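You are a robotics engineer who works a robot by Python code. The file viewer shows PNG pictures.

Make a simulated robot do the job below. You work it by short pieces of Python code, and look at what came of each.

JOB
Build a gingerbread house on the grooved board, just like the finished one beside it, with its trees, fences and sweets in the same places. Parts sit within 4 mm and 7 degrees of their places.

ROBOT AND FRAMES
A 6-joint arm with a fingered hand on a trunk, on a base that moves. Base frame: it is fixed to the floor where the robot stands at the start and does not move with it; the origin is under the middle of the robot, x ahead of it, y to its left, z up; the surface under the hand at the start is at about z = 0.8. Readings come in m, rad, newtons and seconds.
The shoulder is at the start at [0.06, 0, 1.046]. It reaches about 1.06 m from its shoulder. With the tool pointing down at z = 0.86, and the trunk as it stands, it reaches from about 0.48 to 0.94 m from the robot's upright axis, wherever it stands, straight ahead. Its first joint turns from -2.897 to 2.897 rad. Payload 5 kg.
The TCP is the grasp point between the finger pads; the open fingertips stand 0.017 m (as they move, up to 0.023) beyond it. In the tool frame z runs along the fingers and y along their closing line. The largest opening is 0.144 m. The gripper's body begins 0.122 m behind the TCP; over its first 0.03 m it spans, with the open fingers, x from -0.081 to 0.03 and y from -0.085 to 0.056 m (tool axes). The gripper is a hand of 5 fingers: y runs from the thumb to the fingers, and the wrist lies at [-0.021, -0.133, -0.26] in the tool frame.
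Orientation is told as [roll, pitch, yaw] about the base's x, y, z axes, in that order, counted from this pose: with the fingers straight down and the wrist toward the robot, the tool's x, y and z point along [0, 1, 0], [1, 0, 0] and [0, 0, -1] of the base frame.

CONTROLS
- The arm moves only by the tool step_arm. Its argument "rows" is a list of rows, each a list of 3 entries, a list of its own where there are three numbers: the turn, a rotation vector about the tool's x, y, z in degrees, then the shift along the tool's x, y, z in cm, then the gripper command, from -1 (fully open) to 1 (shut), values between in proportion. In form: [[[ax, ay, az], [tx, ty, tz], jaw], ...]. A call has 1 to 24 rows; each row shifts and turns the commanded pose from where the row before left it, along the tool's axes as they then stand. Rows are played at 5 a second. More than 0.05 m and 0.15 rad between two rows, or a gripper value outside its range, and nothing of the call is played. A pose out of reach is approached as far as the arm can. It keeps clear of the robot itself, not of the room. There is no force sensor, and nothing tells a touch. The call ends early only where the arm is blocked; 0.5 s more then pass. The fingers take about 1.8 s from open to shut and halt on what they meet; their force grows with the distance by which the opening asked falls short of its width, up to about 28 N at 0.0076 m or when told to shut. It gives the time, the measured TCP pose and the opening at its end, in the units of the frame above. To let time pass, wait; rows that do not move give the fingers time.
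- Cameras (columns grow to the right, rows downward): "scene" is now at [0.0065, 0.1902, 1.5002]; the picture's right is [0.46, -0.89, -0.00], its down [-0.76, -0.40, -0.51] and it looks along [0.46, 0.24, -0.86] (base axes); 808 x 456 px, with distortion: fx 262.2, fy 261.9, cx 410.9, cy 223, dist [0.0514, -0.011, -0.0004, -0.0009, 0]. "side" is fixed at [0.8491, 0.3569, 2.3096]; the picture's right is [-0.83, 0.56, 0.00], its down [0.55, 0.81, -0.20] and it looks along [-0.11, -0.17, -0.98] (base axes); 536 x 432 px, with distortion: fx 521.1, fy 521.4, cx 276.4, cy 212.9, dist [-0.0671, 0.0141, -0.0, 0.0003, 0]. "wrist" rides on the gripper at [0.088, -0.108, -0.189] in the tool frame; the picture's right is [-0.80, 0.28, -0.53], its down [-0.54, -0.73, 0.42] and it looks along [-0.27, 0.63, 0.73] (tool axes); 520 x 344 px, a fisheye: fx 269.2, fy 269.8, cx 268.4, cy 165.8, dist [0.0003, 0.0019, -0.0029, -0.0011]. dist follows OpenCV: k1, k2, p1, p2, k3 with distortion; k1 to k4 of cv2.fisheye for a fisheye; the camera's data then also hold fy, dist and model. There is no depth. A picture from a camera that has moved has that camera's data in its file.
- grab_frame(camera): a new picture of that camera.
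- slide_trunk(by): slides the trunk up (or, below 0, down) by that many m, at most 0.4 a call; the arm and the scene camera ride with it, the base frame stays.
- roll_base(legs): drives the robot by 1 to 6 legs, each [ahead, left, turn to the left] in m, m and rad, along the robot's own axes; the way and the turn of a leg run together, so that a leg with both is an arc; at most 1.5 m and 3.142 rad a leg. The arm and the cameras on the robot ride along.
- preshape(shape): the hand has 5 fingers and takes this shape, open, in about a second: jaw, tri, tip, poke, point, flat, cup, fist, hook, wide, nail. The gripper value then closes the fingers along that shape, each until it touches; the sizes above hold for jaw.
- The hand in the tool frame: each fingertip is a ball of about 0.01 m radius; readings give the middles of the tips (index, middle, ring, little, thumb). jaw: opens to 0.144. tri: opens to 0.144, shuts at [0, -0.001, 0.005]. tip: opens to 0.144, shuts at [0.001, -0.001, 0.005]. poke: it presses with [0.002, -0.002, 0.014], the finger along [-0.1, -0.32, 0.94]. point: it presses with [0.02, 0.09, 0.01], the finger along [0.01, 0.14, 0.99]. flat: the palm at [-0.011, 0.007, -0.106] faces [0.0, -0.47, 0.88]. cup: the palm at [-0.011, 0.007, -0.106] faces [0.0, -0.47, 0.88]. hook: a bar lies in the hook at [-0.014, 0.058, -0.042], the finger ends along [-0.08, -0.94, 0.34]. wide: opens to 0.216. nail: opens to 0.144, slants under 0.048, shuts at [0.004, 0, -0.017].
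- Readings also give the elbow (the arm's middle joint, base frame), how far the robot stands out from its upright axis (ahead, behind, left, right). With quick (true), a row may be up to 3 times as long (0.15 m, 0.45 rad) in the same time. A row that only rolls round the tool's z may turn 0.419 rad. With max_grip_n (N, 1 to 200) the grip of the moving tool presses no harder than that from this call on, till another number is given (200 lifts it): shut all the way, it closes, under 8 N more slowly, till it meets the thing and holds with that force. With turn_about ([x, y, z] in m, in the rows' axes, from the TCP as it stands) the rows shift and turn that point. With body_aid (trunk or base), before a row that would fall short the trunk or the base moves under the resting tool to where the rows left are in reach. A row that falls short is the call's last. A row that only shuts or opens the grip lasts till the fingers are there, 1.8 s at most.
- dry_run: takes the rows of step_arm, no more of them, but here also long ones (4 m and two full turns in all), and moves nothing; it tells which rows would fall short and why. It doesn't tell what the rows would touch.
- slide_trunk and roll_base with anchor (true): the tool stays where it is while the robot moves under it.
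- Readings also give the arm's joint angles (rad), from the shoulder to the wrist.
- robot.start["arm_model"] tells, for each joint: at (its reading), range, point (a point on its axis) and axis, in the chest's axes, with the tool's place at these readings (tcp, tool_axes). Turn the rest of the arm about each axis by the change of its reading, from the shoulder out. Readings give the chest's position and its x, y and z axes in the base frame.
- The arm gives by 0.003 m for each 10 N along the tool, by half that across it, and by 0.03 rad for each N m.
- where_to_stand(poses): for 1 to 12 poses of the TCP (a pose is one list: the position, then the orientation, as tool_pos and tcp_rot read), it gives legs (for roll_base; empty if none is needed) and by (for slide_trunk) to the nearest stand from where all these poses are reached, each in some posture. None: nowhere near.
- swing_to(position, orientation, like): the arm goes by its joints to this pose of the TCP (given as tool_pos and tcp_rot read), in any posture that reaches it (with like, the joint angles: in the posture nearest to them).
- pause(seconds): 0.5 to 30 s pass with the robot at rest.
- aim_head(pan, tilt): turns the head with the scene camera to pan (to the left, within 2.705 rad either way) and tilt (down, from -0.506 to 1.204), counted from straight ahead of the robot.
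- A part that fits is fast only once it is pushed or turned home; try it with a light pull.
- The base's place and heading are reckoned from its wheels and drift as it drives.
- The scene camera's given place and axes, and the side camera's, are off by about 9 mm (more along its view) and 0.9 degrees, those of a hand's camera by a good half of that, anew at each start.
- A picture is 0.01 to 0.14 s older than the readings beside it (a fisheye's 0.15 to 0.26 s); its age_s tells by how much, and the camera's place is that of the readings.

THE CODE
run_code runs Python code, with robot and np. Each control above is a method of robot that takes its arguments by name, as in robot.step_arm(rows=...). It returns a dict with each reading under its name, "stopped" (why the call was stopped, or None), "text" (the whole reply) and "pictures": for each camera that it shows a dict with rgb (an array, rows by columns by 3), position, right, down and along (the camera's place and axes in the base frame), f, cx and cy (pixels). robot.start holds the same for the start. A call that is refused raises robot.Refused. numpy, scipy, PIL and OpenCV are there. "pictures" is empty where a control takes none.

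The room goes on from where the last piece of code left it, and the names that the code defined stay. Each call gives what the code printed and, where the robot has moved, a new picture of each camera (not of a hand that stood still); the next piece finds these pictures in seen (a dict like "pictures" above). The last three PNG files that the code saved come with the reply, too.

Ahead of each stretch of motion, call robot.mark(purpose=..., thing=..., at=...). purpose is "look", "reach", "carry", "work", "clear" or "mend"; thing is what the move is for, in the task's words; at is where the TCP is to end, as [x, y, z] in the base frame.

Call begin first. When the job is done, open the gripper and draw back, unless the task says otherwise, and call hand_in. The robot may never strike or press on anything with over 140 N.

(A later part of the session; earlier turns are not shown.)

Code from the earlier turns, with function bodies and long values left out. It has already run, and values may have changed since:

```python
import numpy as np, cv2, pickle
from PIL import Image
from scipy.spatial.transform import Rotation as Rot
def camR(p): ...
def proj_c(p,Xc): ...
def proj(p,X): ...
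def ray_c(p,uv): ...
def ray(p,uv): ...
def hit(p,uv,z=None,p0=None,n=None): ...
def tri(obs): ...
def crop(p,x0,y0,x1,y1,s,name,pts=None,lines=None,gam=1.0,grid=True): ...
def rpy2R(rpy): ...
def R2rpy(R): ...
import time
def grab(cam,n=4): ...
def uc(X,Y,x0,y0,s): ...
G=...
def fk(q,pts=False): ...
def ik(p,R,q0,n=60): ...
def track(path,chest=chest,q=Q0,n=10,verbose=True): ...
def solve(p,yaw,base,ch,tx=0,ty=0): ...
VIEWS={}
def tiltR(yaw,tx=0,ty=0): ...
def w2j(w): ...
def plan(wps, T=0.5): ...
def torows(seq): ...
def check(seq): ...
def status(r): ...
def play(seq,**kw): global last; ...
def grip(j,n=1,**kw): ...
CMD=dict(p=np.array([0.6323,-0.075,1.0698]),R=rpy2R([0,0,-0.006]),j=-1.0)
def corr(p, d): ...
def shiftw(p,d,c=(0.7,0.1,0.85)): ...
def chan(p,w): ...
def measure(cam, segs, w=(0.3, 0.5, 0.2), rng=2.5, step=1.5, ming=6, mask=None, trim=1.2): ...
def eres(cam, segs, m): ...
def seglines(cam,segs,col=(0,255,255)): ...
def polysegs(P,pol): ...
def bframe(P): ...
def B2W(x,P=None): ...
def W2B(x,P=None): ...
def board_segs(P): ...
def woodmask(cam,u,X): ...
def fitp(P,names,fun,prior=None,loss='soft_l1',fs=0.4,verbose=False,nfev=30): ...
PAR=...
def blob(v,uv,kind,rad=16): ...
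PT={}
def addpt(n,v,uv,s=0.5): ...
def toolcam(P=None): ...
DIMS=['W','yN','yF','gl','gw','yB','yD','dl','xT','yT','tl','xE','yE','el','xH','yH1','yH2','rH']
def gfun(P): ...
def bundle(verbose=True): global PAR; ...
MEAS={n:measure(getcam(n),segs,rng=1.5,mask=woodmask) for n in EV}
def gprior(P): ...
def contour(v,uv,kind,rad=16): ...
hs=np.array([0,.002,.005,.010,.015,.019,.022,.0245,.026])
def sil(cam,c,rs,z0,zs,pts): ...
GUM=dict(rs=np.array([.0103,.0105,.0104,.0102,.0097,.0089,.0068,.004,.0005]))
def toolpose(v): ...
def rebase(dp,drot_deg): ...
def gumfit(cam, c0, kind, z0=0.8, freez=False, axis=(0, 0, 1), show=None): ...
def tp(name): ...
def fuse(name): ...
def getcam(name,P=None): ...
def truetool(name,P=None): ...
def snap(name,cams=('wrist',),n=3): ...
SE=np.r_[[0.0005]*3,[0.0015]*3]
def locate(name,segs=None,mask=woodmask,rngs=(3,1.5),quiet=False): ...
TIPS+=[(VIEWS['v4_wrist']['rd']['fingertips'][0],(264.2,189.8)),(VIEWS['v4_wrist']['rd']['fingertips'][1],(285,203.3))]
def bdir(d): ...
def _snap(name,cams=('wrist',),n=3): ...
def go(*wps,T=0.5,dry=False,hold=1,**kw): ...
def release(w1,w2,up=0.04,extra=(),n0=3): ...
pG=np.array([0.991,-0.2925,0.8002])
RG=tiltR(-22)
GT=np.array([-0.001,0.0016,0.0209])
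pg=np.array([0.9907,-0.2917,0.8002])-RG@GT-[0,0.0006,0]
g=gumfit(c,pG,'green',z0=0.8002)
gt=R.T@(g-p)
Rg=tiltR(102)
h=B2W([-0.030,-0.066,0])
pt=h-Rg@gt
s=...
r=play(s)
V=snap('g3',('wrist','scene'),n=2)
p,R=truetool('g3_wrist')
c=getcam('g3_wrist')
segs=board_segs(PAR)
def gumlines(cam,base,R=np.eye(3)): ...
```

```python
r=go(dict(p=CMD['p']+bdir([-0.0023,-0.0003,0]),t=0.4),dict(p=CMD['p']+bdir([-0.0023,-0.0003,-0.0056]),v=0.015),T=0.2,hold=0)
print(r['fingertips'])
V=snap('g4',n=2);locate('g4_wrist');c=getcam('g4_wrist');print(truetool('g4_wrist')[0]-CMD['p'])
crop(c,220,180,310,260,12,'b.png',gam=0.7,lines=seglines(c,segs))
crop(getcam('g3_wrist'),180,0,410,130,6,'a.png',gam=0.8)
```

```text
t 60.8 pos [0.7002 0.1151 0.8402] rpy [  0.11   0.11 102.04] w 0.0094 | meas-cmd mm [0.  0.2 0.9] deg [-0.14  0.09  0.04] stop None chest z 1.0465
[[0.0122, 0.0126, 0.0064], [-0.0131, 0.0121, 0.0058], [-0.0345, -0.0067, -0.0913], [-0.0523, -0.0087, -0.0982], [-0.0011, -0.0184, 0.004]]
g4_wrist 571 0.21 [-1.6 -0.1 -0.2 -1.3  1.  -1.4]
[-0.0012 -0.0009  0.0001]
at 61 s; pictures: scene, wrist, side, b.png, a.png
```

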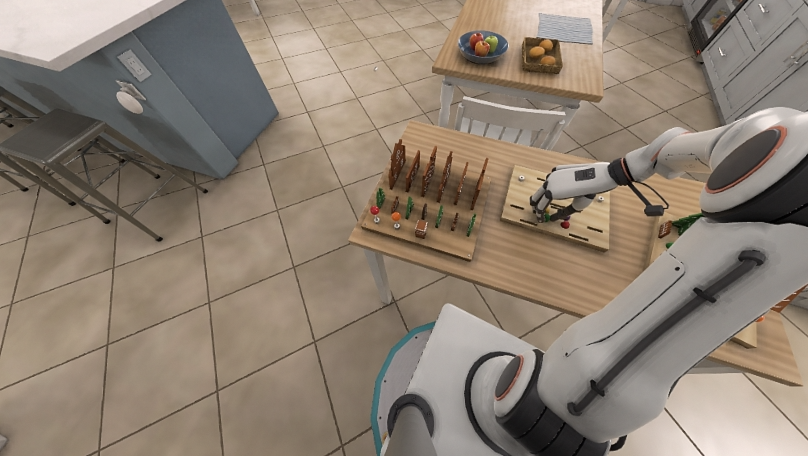

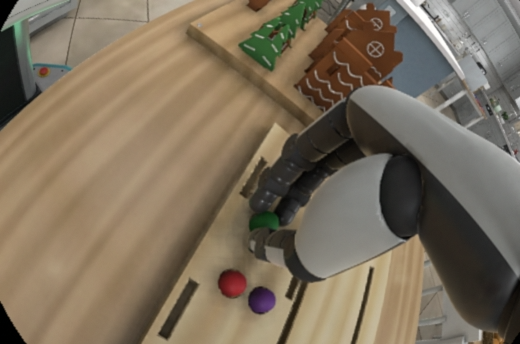

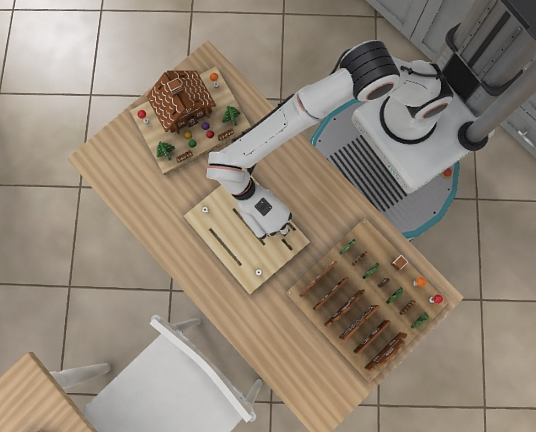

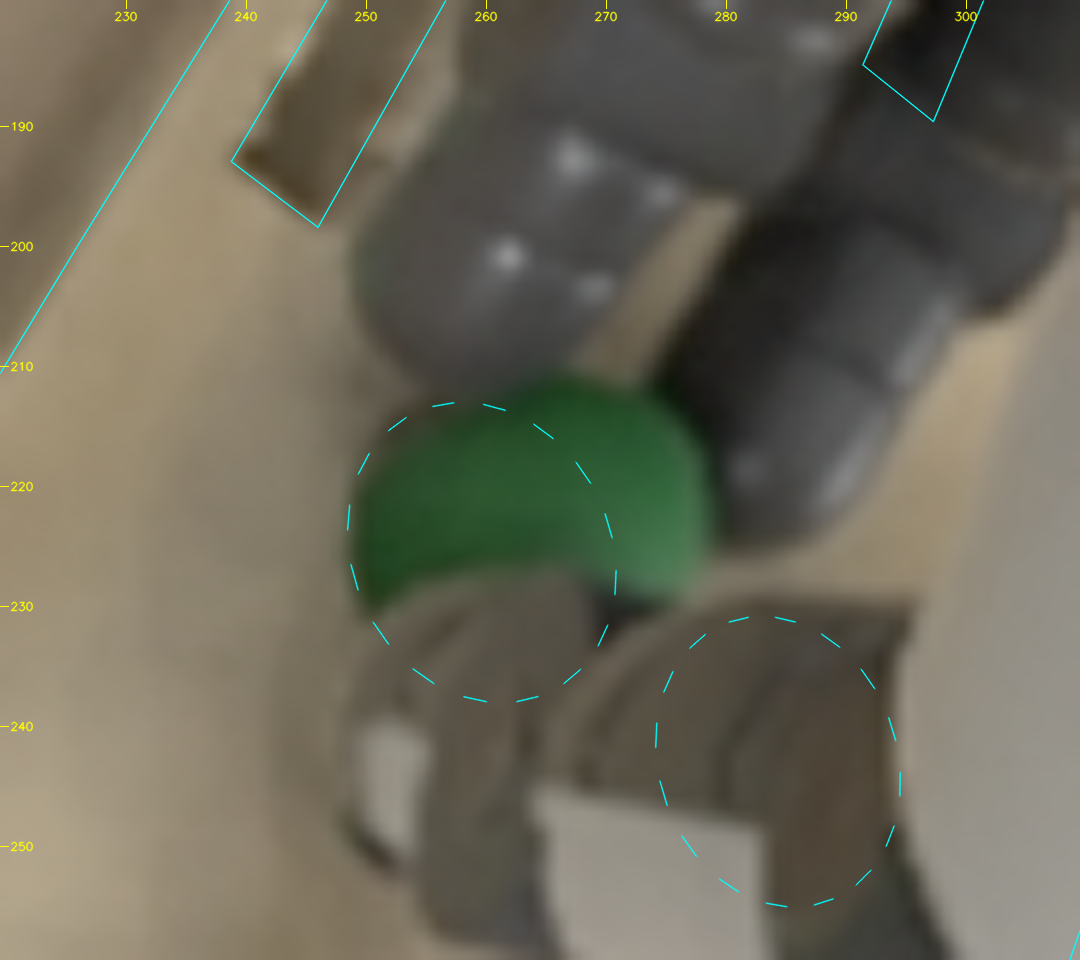

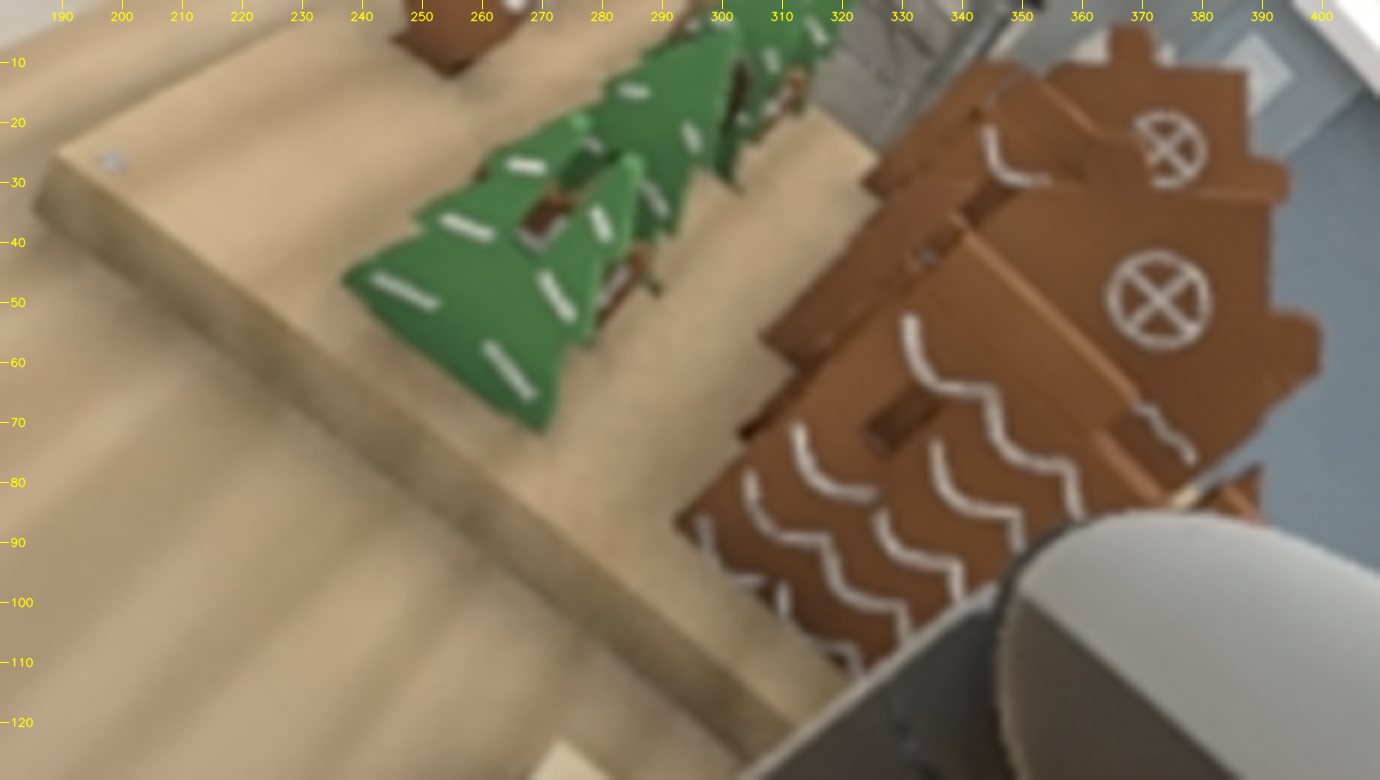

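```python
V=snap('g5',('scene','side'),n=2)
def toolgrid(cam,p,R,x=0.0):
    L=[]
    for y in np.arange(-0.10,0.081,0.02): L.append((proj(cam,p+np.array([[x,y,z] for z in np.linspace(-0.16,0.02,10)])@R.T),(0,255,255) if abs(y)>1e-6 else (255,0,0)))
    for z in np.arange(-0.16,0.021,0.02): L.append((proj(cam,p+np.array([[x,y,z] for y in np.linspace(-0.1,0.08,10)])@R.T),(0,255,0) if abs(z)>1e-6 else (255,0,0)))
    return L
p,R=truetool('g4_wrist');c=getcam('g5_scene')
crop(c,515,140,645,240,9,'a.png',gam=0.7,lines=toolgrid(c,p,R,0.0))
crop(c,515,140,645,240,9,'b.png',gam=0.7)
c=getcam('g4_wrist')
crop(c,230,70,470,310,4.5,'c.png',gam=0.7,lines=toolgrid(c,p,R,0.0))
```

```text
at 61 s; pictures: a.png, b.png, c.png
```

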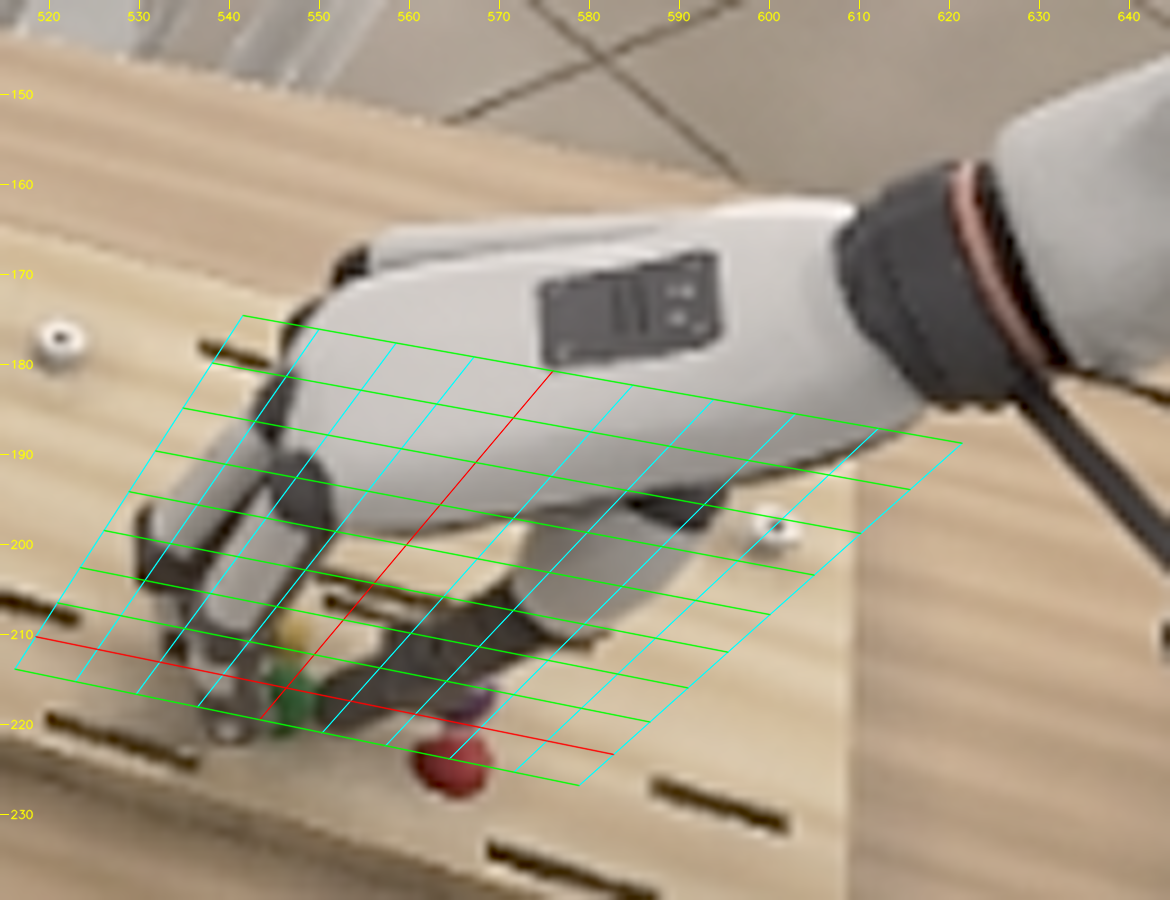

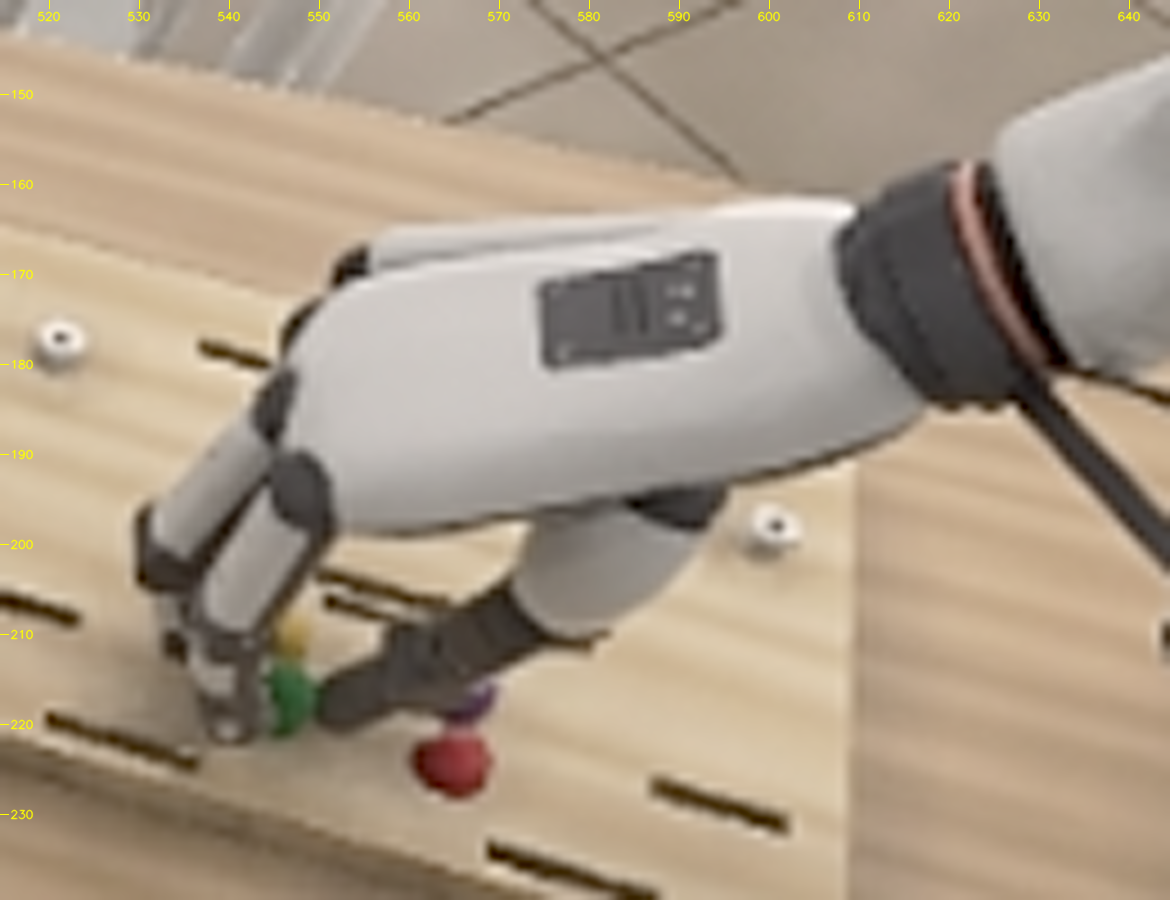

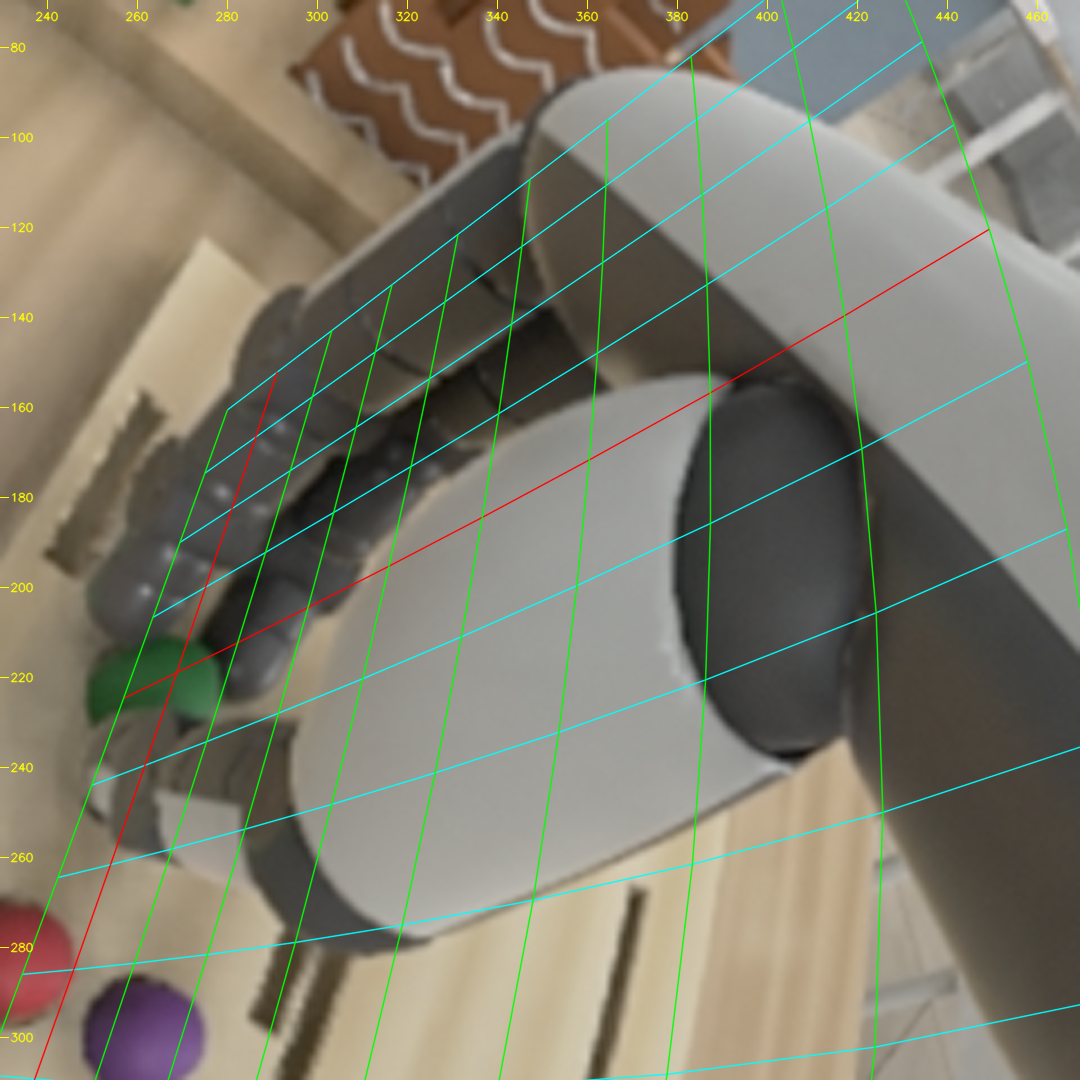

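```python
lib5=r'''
def solve_blocks(P,names,blocks,iters=8,verbose=False):
    # blocks: (deps, fun(P)->res, fs) ; IRLS Gauss-Newton with Cauchy weights, fs None = plain
    P=dict(P);idx={};n=0
    for k in names: s=np.size(P[k]);idx[k]=(n,s);n+=s
    def bump(P,k,j,h):
        Q=dict(P)
        if np.ndim(P[k])==0: Q[k]=P[k]+h
        else: a=np.array(P[k],float);a[j]+=h;Q[k]=a
        return Q
    for it in range(iters):
        H=np.eye(n)*1e-6;g=np.zeros(n);cost=0
        for deps,f,fs in blocks:
            ks=[k for k in deps if k in idx]
            if not ks: continue
            r=f(P)
            if len(r)==0: continue
            cols=[];J=[]
            for k in ks:
                for j in range(idx[k][1]): cols.append(idx[k][0]+j);J.append((f(bump(P,k,j,1e-5))-r)/1e-2)
            J=np.array(J).T;w=np.ones(len(r)) if fs is None else 1/(1+(r/fs)**2)
            H[np.ix_(cols,cols)]+=J.T@(J*w[:,None]);g[cols]+=J.T@(w*r);cost+=(w*r*r).sum()
        dx=-np.linalg.solve(H,g)
        for k in names:
            a,s=idx[k];P[k]=P[k]+dx[a]*1e-3 if np.ndim(P[k])==0 else np.array(P[k],float)+dx[a:a+s]*1e-3
        if np.abs(dx).max()<0.02: break
    C=np.linalg.inv(H);sd=np.sqrt(np.diag(C));solve_blocks.sd={k:sd[a:a+s] for k,(a,s) in idx.items()};solve_blocks.C=C;solve_blocks.idx=idx;solve_blocks.cost=cost
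    if verbose:
        for k in (names if verbose is True else verbose): print(' ',k,(1000*np.ravel(P[k])).round(2),'+-',solve_blocks.sd[k].round(2))
    return P
def camdeps(n): return ['d'+n.split('_')[-1],'e_'+n]+(['b0'] if n.startswith('v0') else [])
BOARD=['bx','by','bz','byaw']
def board_blocks(views=None):
    B=[]
    for n,m in MEAS.items():
        if views is not None and n not in views: continue
        def f(P,n=n,m=m):
            segs=board_segs(P);pol=np.array([s[3] for s in segs])
            return (eres(getcam(n,P),segs,m)-P['bias']*pol[m['i']]*100)/0.6
        B.append((camdeps(n)+BOARD+DIMS+['bias'],f,0.7))
    return B
def global_blocks():
    B=board_blocks()
    for n,L in PT.items():
        for v,uv,s in L: B.append((camdeps(v)+['p_'+n],lambda P,n=n,v=v,uv=uv,s=s:(proj(getcam(v,P),P['p_'+n])[0]-uv)/s,2.0))
    B.append((['dwrist'],lambda P:np.concatenate([(proj(toolcam(P),X)[0]-uv)/2.0 for X,uv in TIPS]),None))
    for k,s in [('dwrist',np.r_[[.004]*3,[.008]*3]),('dscene',np.r_[[.008]*3,[.012]*3]),('dside',np.r_[[.01]*3,[.012]*3]),('b0',np.array([.003,.003,.005]))]: B.append(([k],lambda P,k=k,s=s:P[k]/s,None))
    for k in PAR:
        if k.startswith('e_'): B.append(([k],lambda P,k=k:P[k]/SE,None))
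    B.append((['W','yF','yN','yB'],lambda P:np.array([(P['W']-.15)/.0003,(P['yF']-P['yN']-.23)/.0005,(P['yB']-.09)/.0003]),None))
    return B
def bundle(extra_names=(),extra_blocks=(),verbose=None,iters=5):
    global PAR
    names=BOARD+['bias','dwrist','dscene','dside','b0']+DIMS+['p_'+n for n in PT]+[k for k in PAR if k.startswith('e_')]+list(extra_names)
    PAR=solve_blocks(PAR,names,global_blocks()+list(extra_blocks),iters=iters,verbose=verbose or False)
'''
open('lib5.py','w').write(lib5); exec(lib5)
for n in ['v7_wrist','v9c_wrist','p1_wrist','y4_wrist','g4_wrist','y1_wrist']: MEAS[n]=locate(n,quiet=True)
segs=board_segs(PAR);MEAS={n:measure(getcam(n),segs,rng=1.5,mask=woodmask,ming=10) for n in MEAS}
t0=time.time();bundle(verbose=BOARD+['bias','dwrist','dscene','dside']+DIMS);print(time.time()-t0)
for k in PAR:
    if k.startswith('e_') and 'wrist' in k:
        v=VIEWS[k[2:]];print(k,(PAR[k]*1000).round(1),((truetool(k[2:])[0]-v['cmd']['p'])*1000).round(1) if 'cmd' in v else '',(Rot.from_matrix(truetool(k[2:])[1]@v['cmd']['R'].T).as_rotvec()*1000).round(1) if 'cmd' in v else '')
```

```text
bx [770.14] +- [0.24]
  by [92.76] +- [0.23]
  bz [819.45] +- [1.34]
  byaw [101.45] +- [1.34]
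  bias [-1.9] +- [0.21]
  dwrist [ -1.25   1.69   5.74 -11.21  -2.84  -0.22] +- [0.72 0.62 1.01 0.85 0.78 1.06]
  dscene [ 0.03  5.38 -9.51 -3.39  5.32  3.33] +- [1.65 1.98 2.15 2.02 2.31 2.02]
  dside [-1.59 -1.77 -4.88 -2.82 -0.29 12.23] +- [6.26 7.46 2.23 4.89 4.09 1.69]
  W [149.82] +- [0.13]
  yN [-104.91] +- [0.11]
  yF [124.67] +- [0.15]
  gl [70.95] +- [0.14]
  gw [4.27] +- [0.03]
  yB [89.75] +- [0.11]
  yD [-11.31] +- [0.09]
  dl [15.89] +- [0.19]
  xT [111.93] +- [0.13]
  yT [-49.99] +- [0.07]
  tl [20.68] +- [0.08]
  xE [69.88] +- [0.09]
  yE [-93.95] +- [0.1]
  el [25.7] +- [0.07]
  xH [30.] +- [0.09]
  yH1 [-66.16] +- [0.13]
  yH2 [-36.19] +- [0.16]
  rH [11.8] +- [0.07]
7.734551191329956
e_v0_wrist [-0.  -0.   0.3  0.1 -0.1  0.7]  
e_v1_wrist [-1.  -0.1  0.3  0.2  1.3  0.4]  
e_v2_wrist [ 0.3  0.2  0.3 -1.1 -0.4  0.7]  
e_v3_wrist [ 0.8  0.4  0.2 -0.7 -1.6  0. ]  
e_v4_wrist [ 0.4 -0.1 -0.1  0.6 -0.3 -0.9]  
e_v5_wrist [-0.  -0.8 -1.2 -0.3  0.6 -1.3]  
e_v6_wrist [ 0.1  0.3  0.9 -0.6  0.1  0.2]  
e_v7_wrist [-0.6  0.7  0.6 -0.4 -1.   0.3] [1.  0.6 1. ] [1.6 3.8 0.6]
e_v8_wrist [ 0. -0. -0. -0. -0. -0.] [0.7 1.  2.2] [2.  5.4 0.9]
e_v9c_wrist [ 0.6  0.3 -0.4 -1.5 -0.4 -0.6] [1.  0.2 1.1] [0.3 3.3 0.5]
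e_p1_wrist [-0.3 -0.2 -0.2  0.5 -0.4 -0.6] [-0.8 -0.6  0. ] [ 0.6 -2.2  4.8]
e_p2_wrist [-0.4 -0.9 -0.6 -0.8  0.5  0.3] [ 0.8 -1.3  0.3] [ 0.9  1.8 -1.7]
e_y3_wrist [-0.   0.5 -0.2 -0.2 -2.9  1. ] [-0.3  0.1  0.2] [ 1.2 -3.   3.5]
e_y4_wrist [ 0.6 -0.4  0.  -0.7 -1.9  1.1] [-0.2 -0.8  0.1] [ 2.2 -3.6  3.5]
e_g3_wrist [ 0.5 -0.2 -0.2 -0.6  1.1 -0.5] [ 0.2 -0.1 -0.8] [-3.2  4.4  0.4]
e_g4_wrist [-1.1  0.2  0.1 -0.7  0.6 -0.8] [-0.7 -0.7  0.5] [-2.6  2.9  0.1]
e_y1_wrist [-0.   0.1  0.   0.1  0.1 -0.2] [0.9 0.3 0.5] [ 2.6  0.6 -1.3]
at 61 s; pictures: none, as the robot has not moved
```

```python
d=PAR['p_scrFR']-PAR['p_scrNR'];PAR.update(ryaw=np.arctan2(d[1],d[0]));RO=np.r_[PAR['p_scrNR'][:2],PAR['bz']];print(PAR['p_scrNR'],PAR['p_scrFR'],np.degrees(PAR['ryaw']))
def rframe(P=None):
    a=(P or PAR)['ryaw'];return RO,np.array([[np.cos(a),np.sin(a),0],[-np.sin(a),np.cos(a),0],[0,0,1]]).T
def R2W(x): o,R=rframe();return o+np.array(x,float)@R.T
def W2R(x): o,R=rframe();return (np.array(x,float)-o)@R
for k,v in G.items():
    X,r_=tri([(getcam('v0_side'),uc(*v[0],280,210,6)),(getcam('v0_scene'),uc(*v[1],352,95,8))]); print(k,(W2R(X)*1000).round(1),r_.round(1))
def rectify(cam,o,ex,ey,xr,yr,s=6,gam=0.8,lines=None,step=10):
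    xs=np.arange(xr[0],xr[1],1/s);ys=np.arange(yr[1],yr[0],-1/s);XX,YY=np.meshgrid(xs,ys)
    X=np.array(o)+XX.reshape(-1,1)*1e-3*np.array(ex)+YY.reshape(-1,1)*1e-3*np.array(ey)
    uv=proj(cam,X).astype(np.float32).reshape(XX.shape+(2,))
    im=cv2.remap(cam['rgb'].astype(np.float32),uv[...,0],uv[...,1],cv2.INTER_CUBIC);im=(255*(np.clip(im,0,255)/255)**gam).astype(np.uint8).copy()
    T=lambda q:np.stack([(np.array(q)[...,0]-xr[0])*s,(yr[1]-np.array(q)[...,1])*s],-1)
    for x in range(int(np.ceil(xr[0]/step))*step,int(xr[1]),step):
        for y in range(int(np.ceil(yr[0]/step))*step,int(yr[1]),step):
            q=T([x,y]);cv2.circle(im,(int(q[0]),int(q[1])),1,(0,255,255),-1)
        if x%(2*step)==0 or s>=5: cv2.putText(im,str(x),(int(T([x,0])[0])-10,12),0,0.38,(0,0,255),1,cv2.LINE_AA)
    for y in range(int(np.ceil(yr[0]/step))*step,int(yr[1]),step):
        if y%(2*step)==0 or s>=5: cv2.putText(im,str(y),(2,int(T([0,y])[1])+4),0,0.38,(0,0,255),1,cv2.LINE_AA)
    for L in lines or []: cv2.polylines(im,[np.round(T(L)*16).astype(np.int32)],True,(255,0,255),1,cv2.LINE_AA,4)
    return im
def tile(ims,name,nc=2):
    h=max(i.shape[0] for i in ims);w=max(i.shape[1] for i in ims);nr=(len(ims)+nc-1)//nc;o=np.zeros((h*nr,w*nc,3),np.uint8)
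    for k,i in enumerate(ims): o[k//nc*h:k//nc*h+i.shape[0],k%nc*w:k%nc*w+i.shape[1]]=i
    Image.fromarray(o).save(name)
o,R=rframe()
tile([rectify(getcam(n),R2W([0,0,z]),R[:,0],R[:,1],(-20,320),(-20,340),s=2.2,step=20) for n,z in [('v0_side',0.0),('v1_scene',0.0)]],'a.png')
```

```text
[0.4863 0.2746 0.8186] [0.7827 0.317  0.8184] 8.126106021421007
scrNR [-0.4 -0.1  0.6] [-0.1 -0.1 -0.2 -0. ]
scrFR [299.8  -0.2  -1.1] [0.  0.  0.1 0. ]
red [ 19.1 291.9  60. ] [-0.3 -0.1 -0.3 -0.1]
or [ 19.7 226.8  60. ] [-0.2 -0.1 -0.3 -0.1]
chim [ 20.1 150.3  51.9] [-0.1 -0.1 -0.1 -0. ]
side2_topfar [280.2 240.6  65.3] [0.4 0.2 0.6 0.1]
side2_topnear [160.1 241.5  65.8] [-0.1 -0.1 -0.2 -0. ]
roof2_topfar [282.6 187.2  98.3] [0.3 0.2 0.5 0.1]
roof2_topnear [157.6 188.1  98.4] [-0. -0. -0. -0.]
side1_topfar [282.   80.   63.7] [0.4 0.3 0.6 0.1]
side1_topnear [159.6  80.   68.7] [-0.1 -0.1 -0.1 -0. ]
roof1_topfar [287.3  26.8  95.4] [-0.1 -0.1 -0.2 -0.1]
roof1_topnear [156.6  26.2  97.2] [-0.1 -0.1 -0.1 -0. ]
at 61 s; pictures: a.png
```

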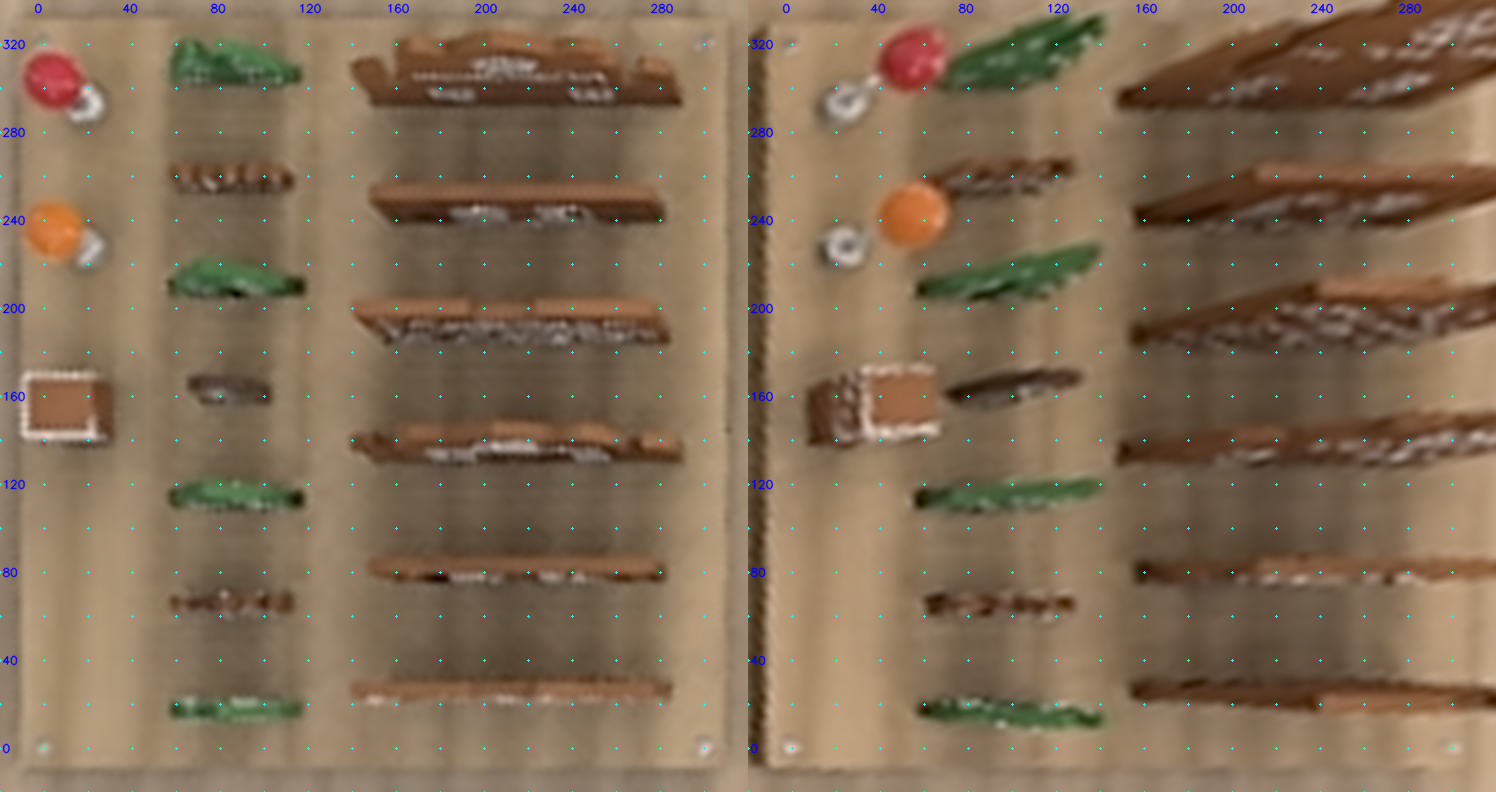

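```python
o,R=rframe();ez=np.array([0,0,1.])
def rv(n,ra,rb,xr,yr,s=6,**k): return rectify(getcam(n),R2W([ra/1000,(rb-3)/1000,0]),R[:,0],ez,xr,yr,s=s,**k)
tile([rv('g3_wrist',88,17.5,(-45,45),(-10,85),5),rv('v2_wrist',88,17.5,(-45,45),(-10,85),5),rv('p1_wrist',88,17.5,(-45,45),(-10,85),5),rv('v2_wrist',88,65.5,(-45,45),(-10,85),5),rv('v2_wrist',88,113.5,(-45,45),(-10,85),5),rv('p1_wrist',88,113.5,(-45,45),(-10,85),5)],'a.png',3)
tile([rv('v3_wrist',220,26.5,(-75,75),(-10,110),5),rv('v9c_wrist',220,26.5,(-75,75),(-10,110),5),rv('v2_wrist',220,80,(-75,75),(-10,110),5),rv('v3_wrist',220,80,(-75,75),(-10,110),5)],'b.png',2)
tile([rv('g3_wrist',220,133.7,(-80,80),(30,145),5),rv('v9c_wrist',220,133.7,(-80,80),(30,145),5),rv('p1_wrist',220,133.7,(-80,80),(30,145),5),rv('g3_wrist',220,294.5,(-80,80),(30,145),5)],'c.png',2)
```

```text
at 61 s; pictures: a.png, b.png, c.png
```

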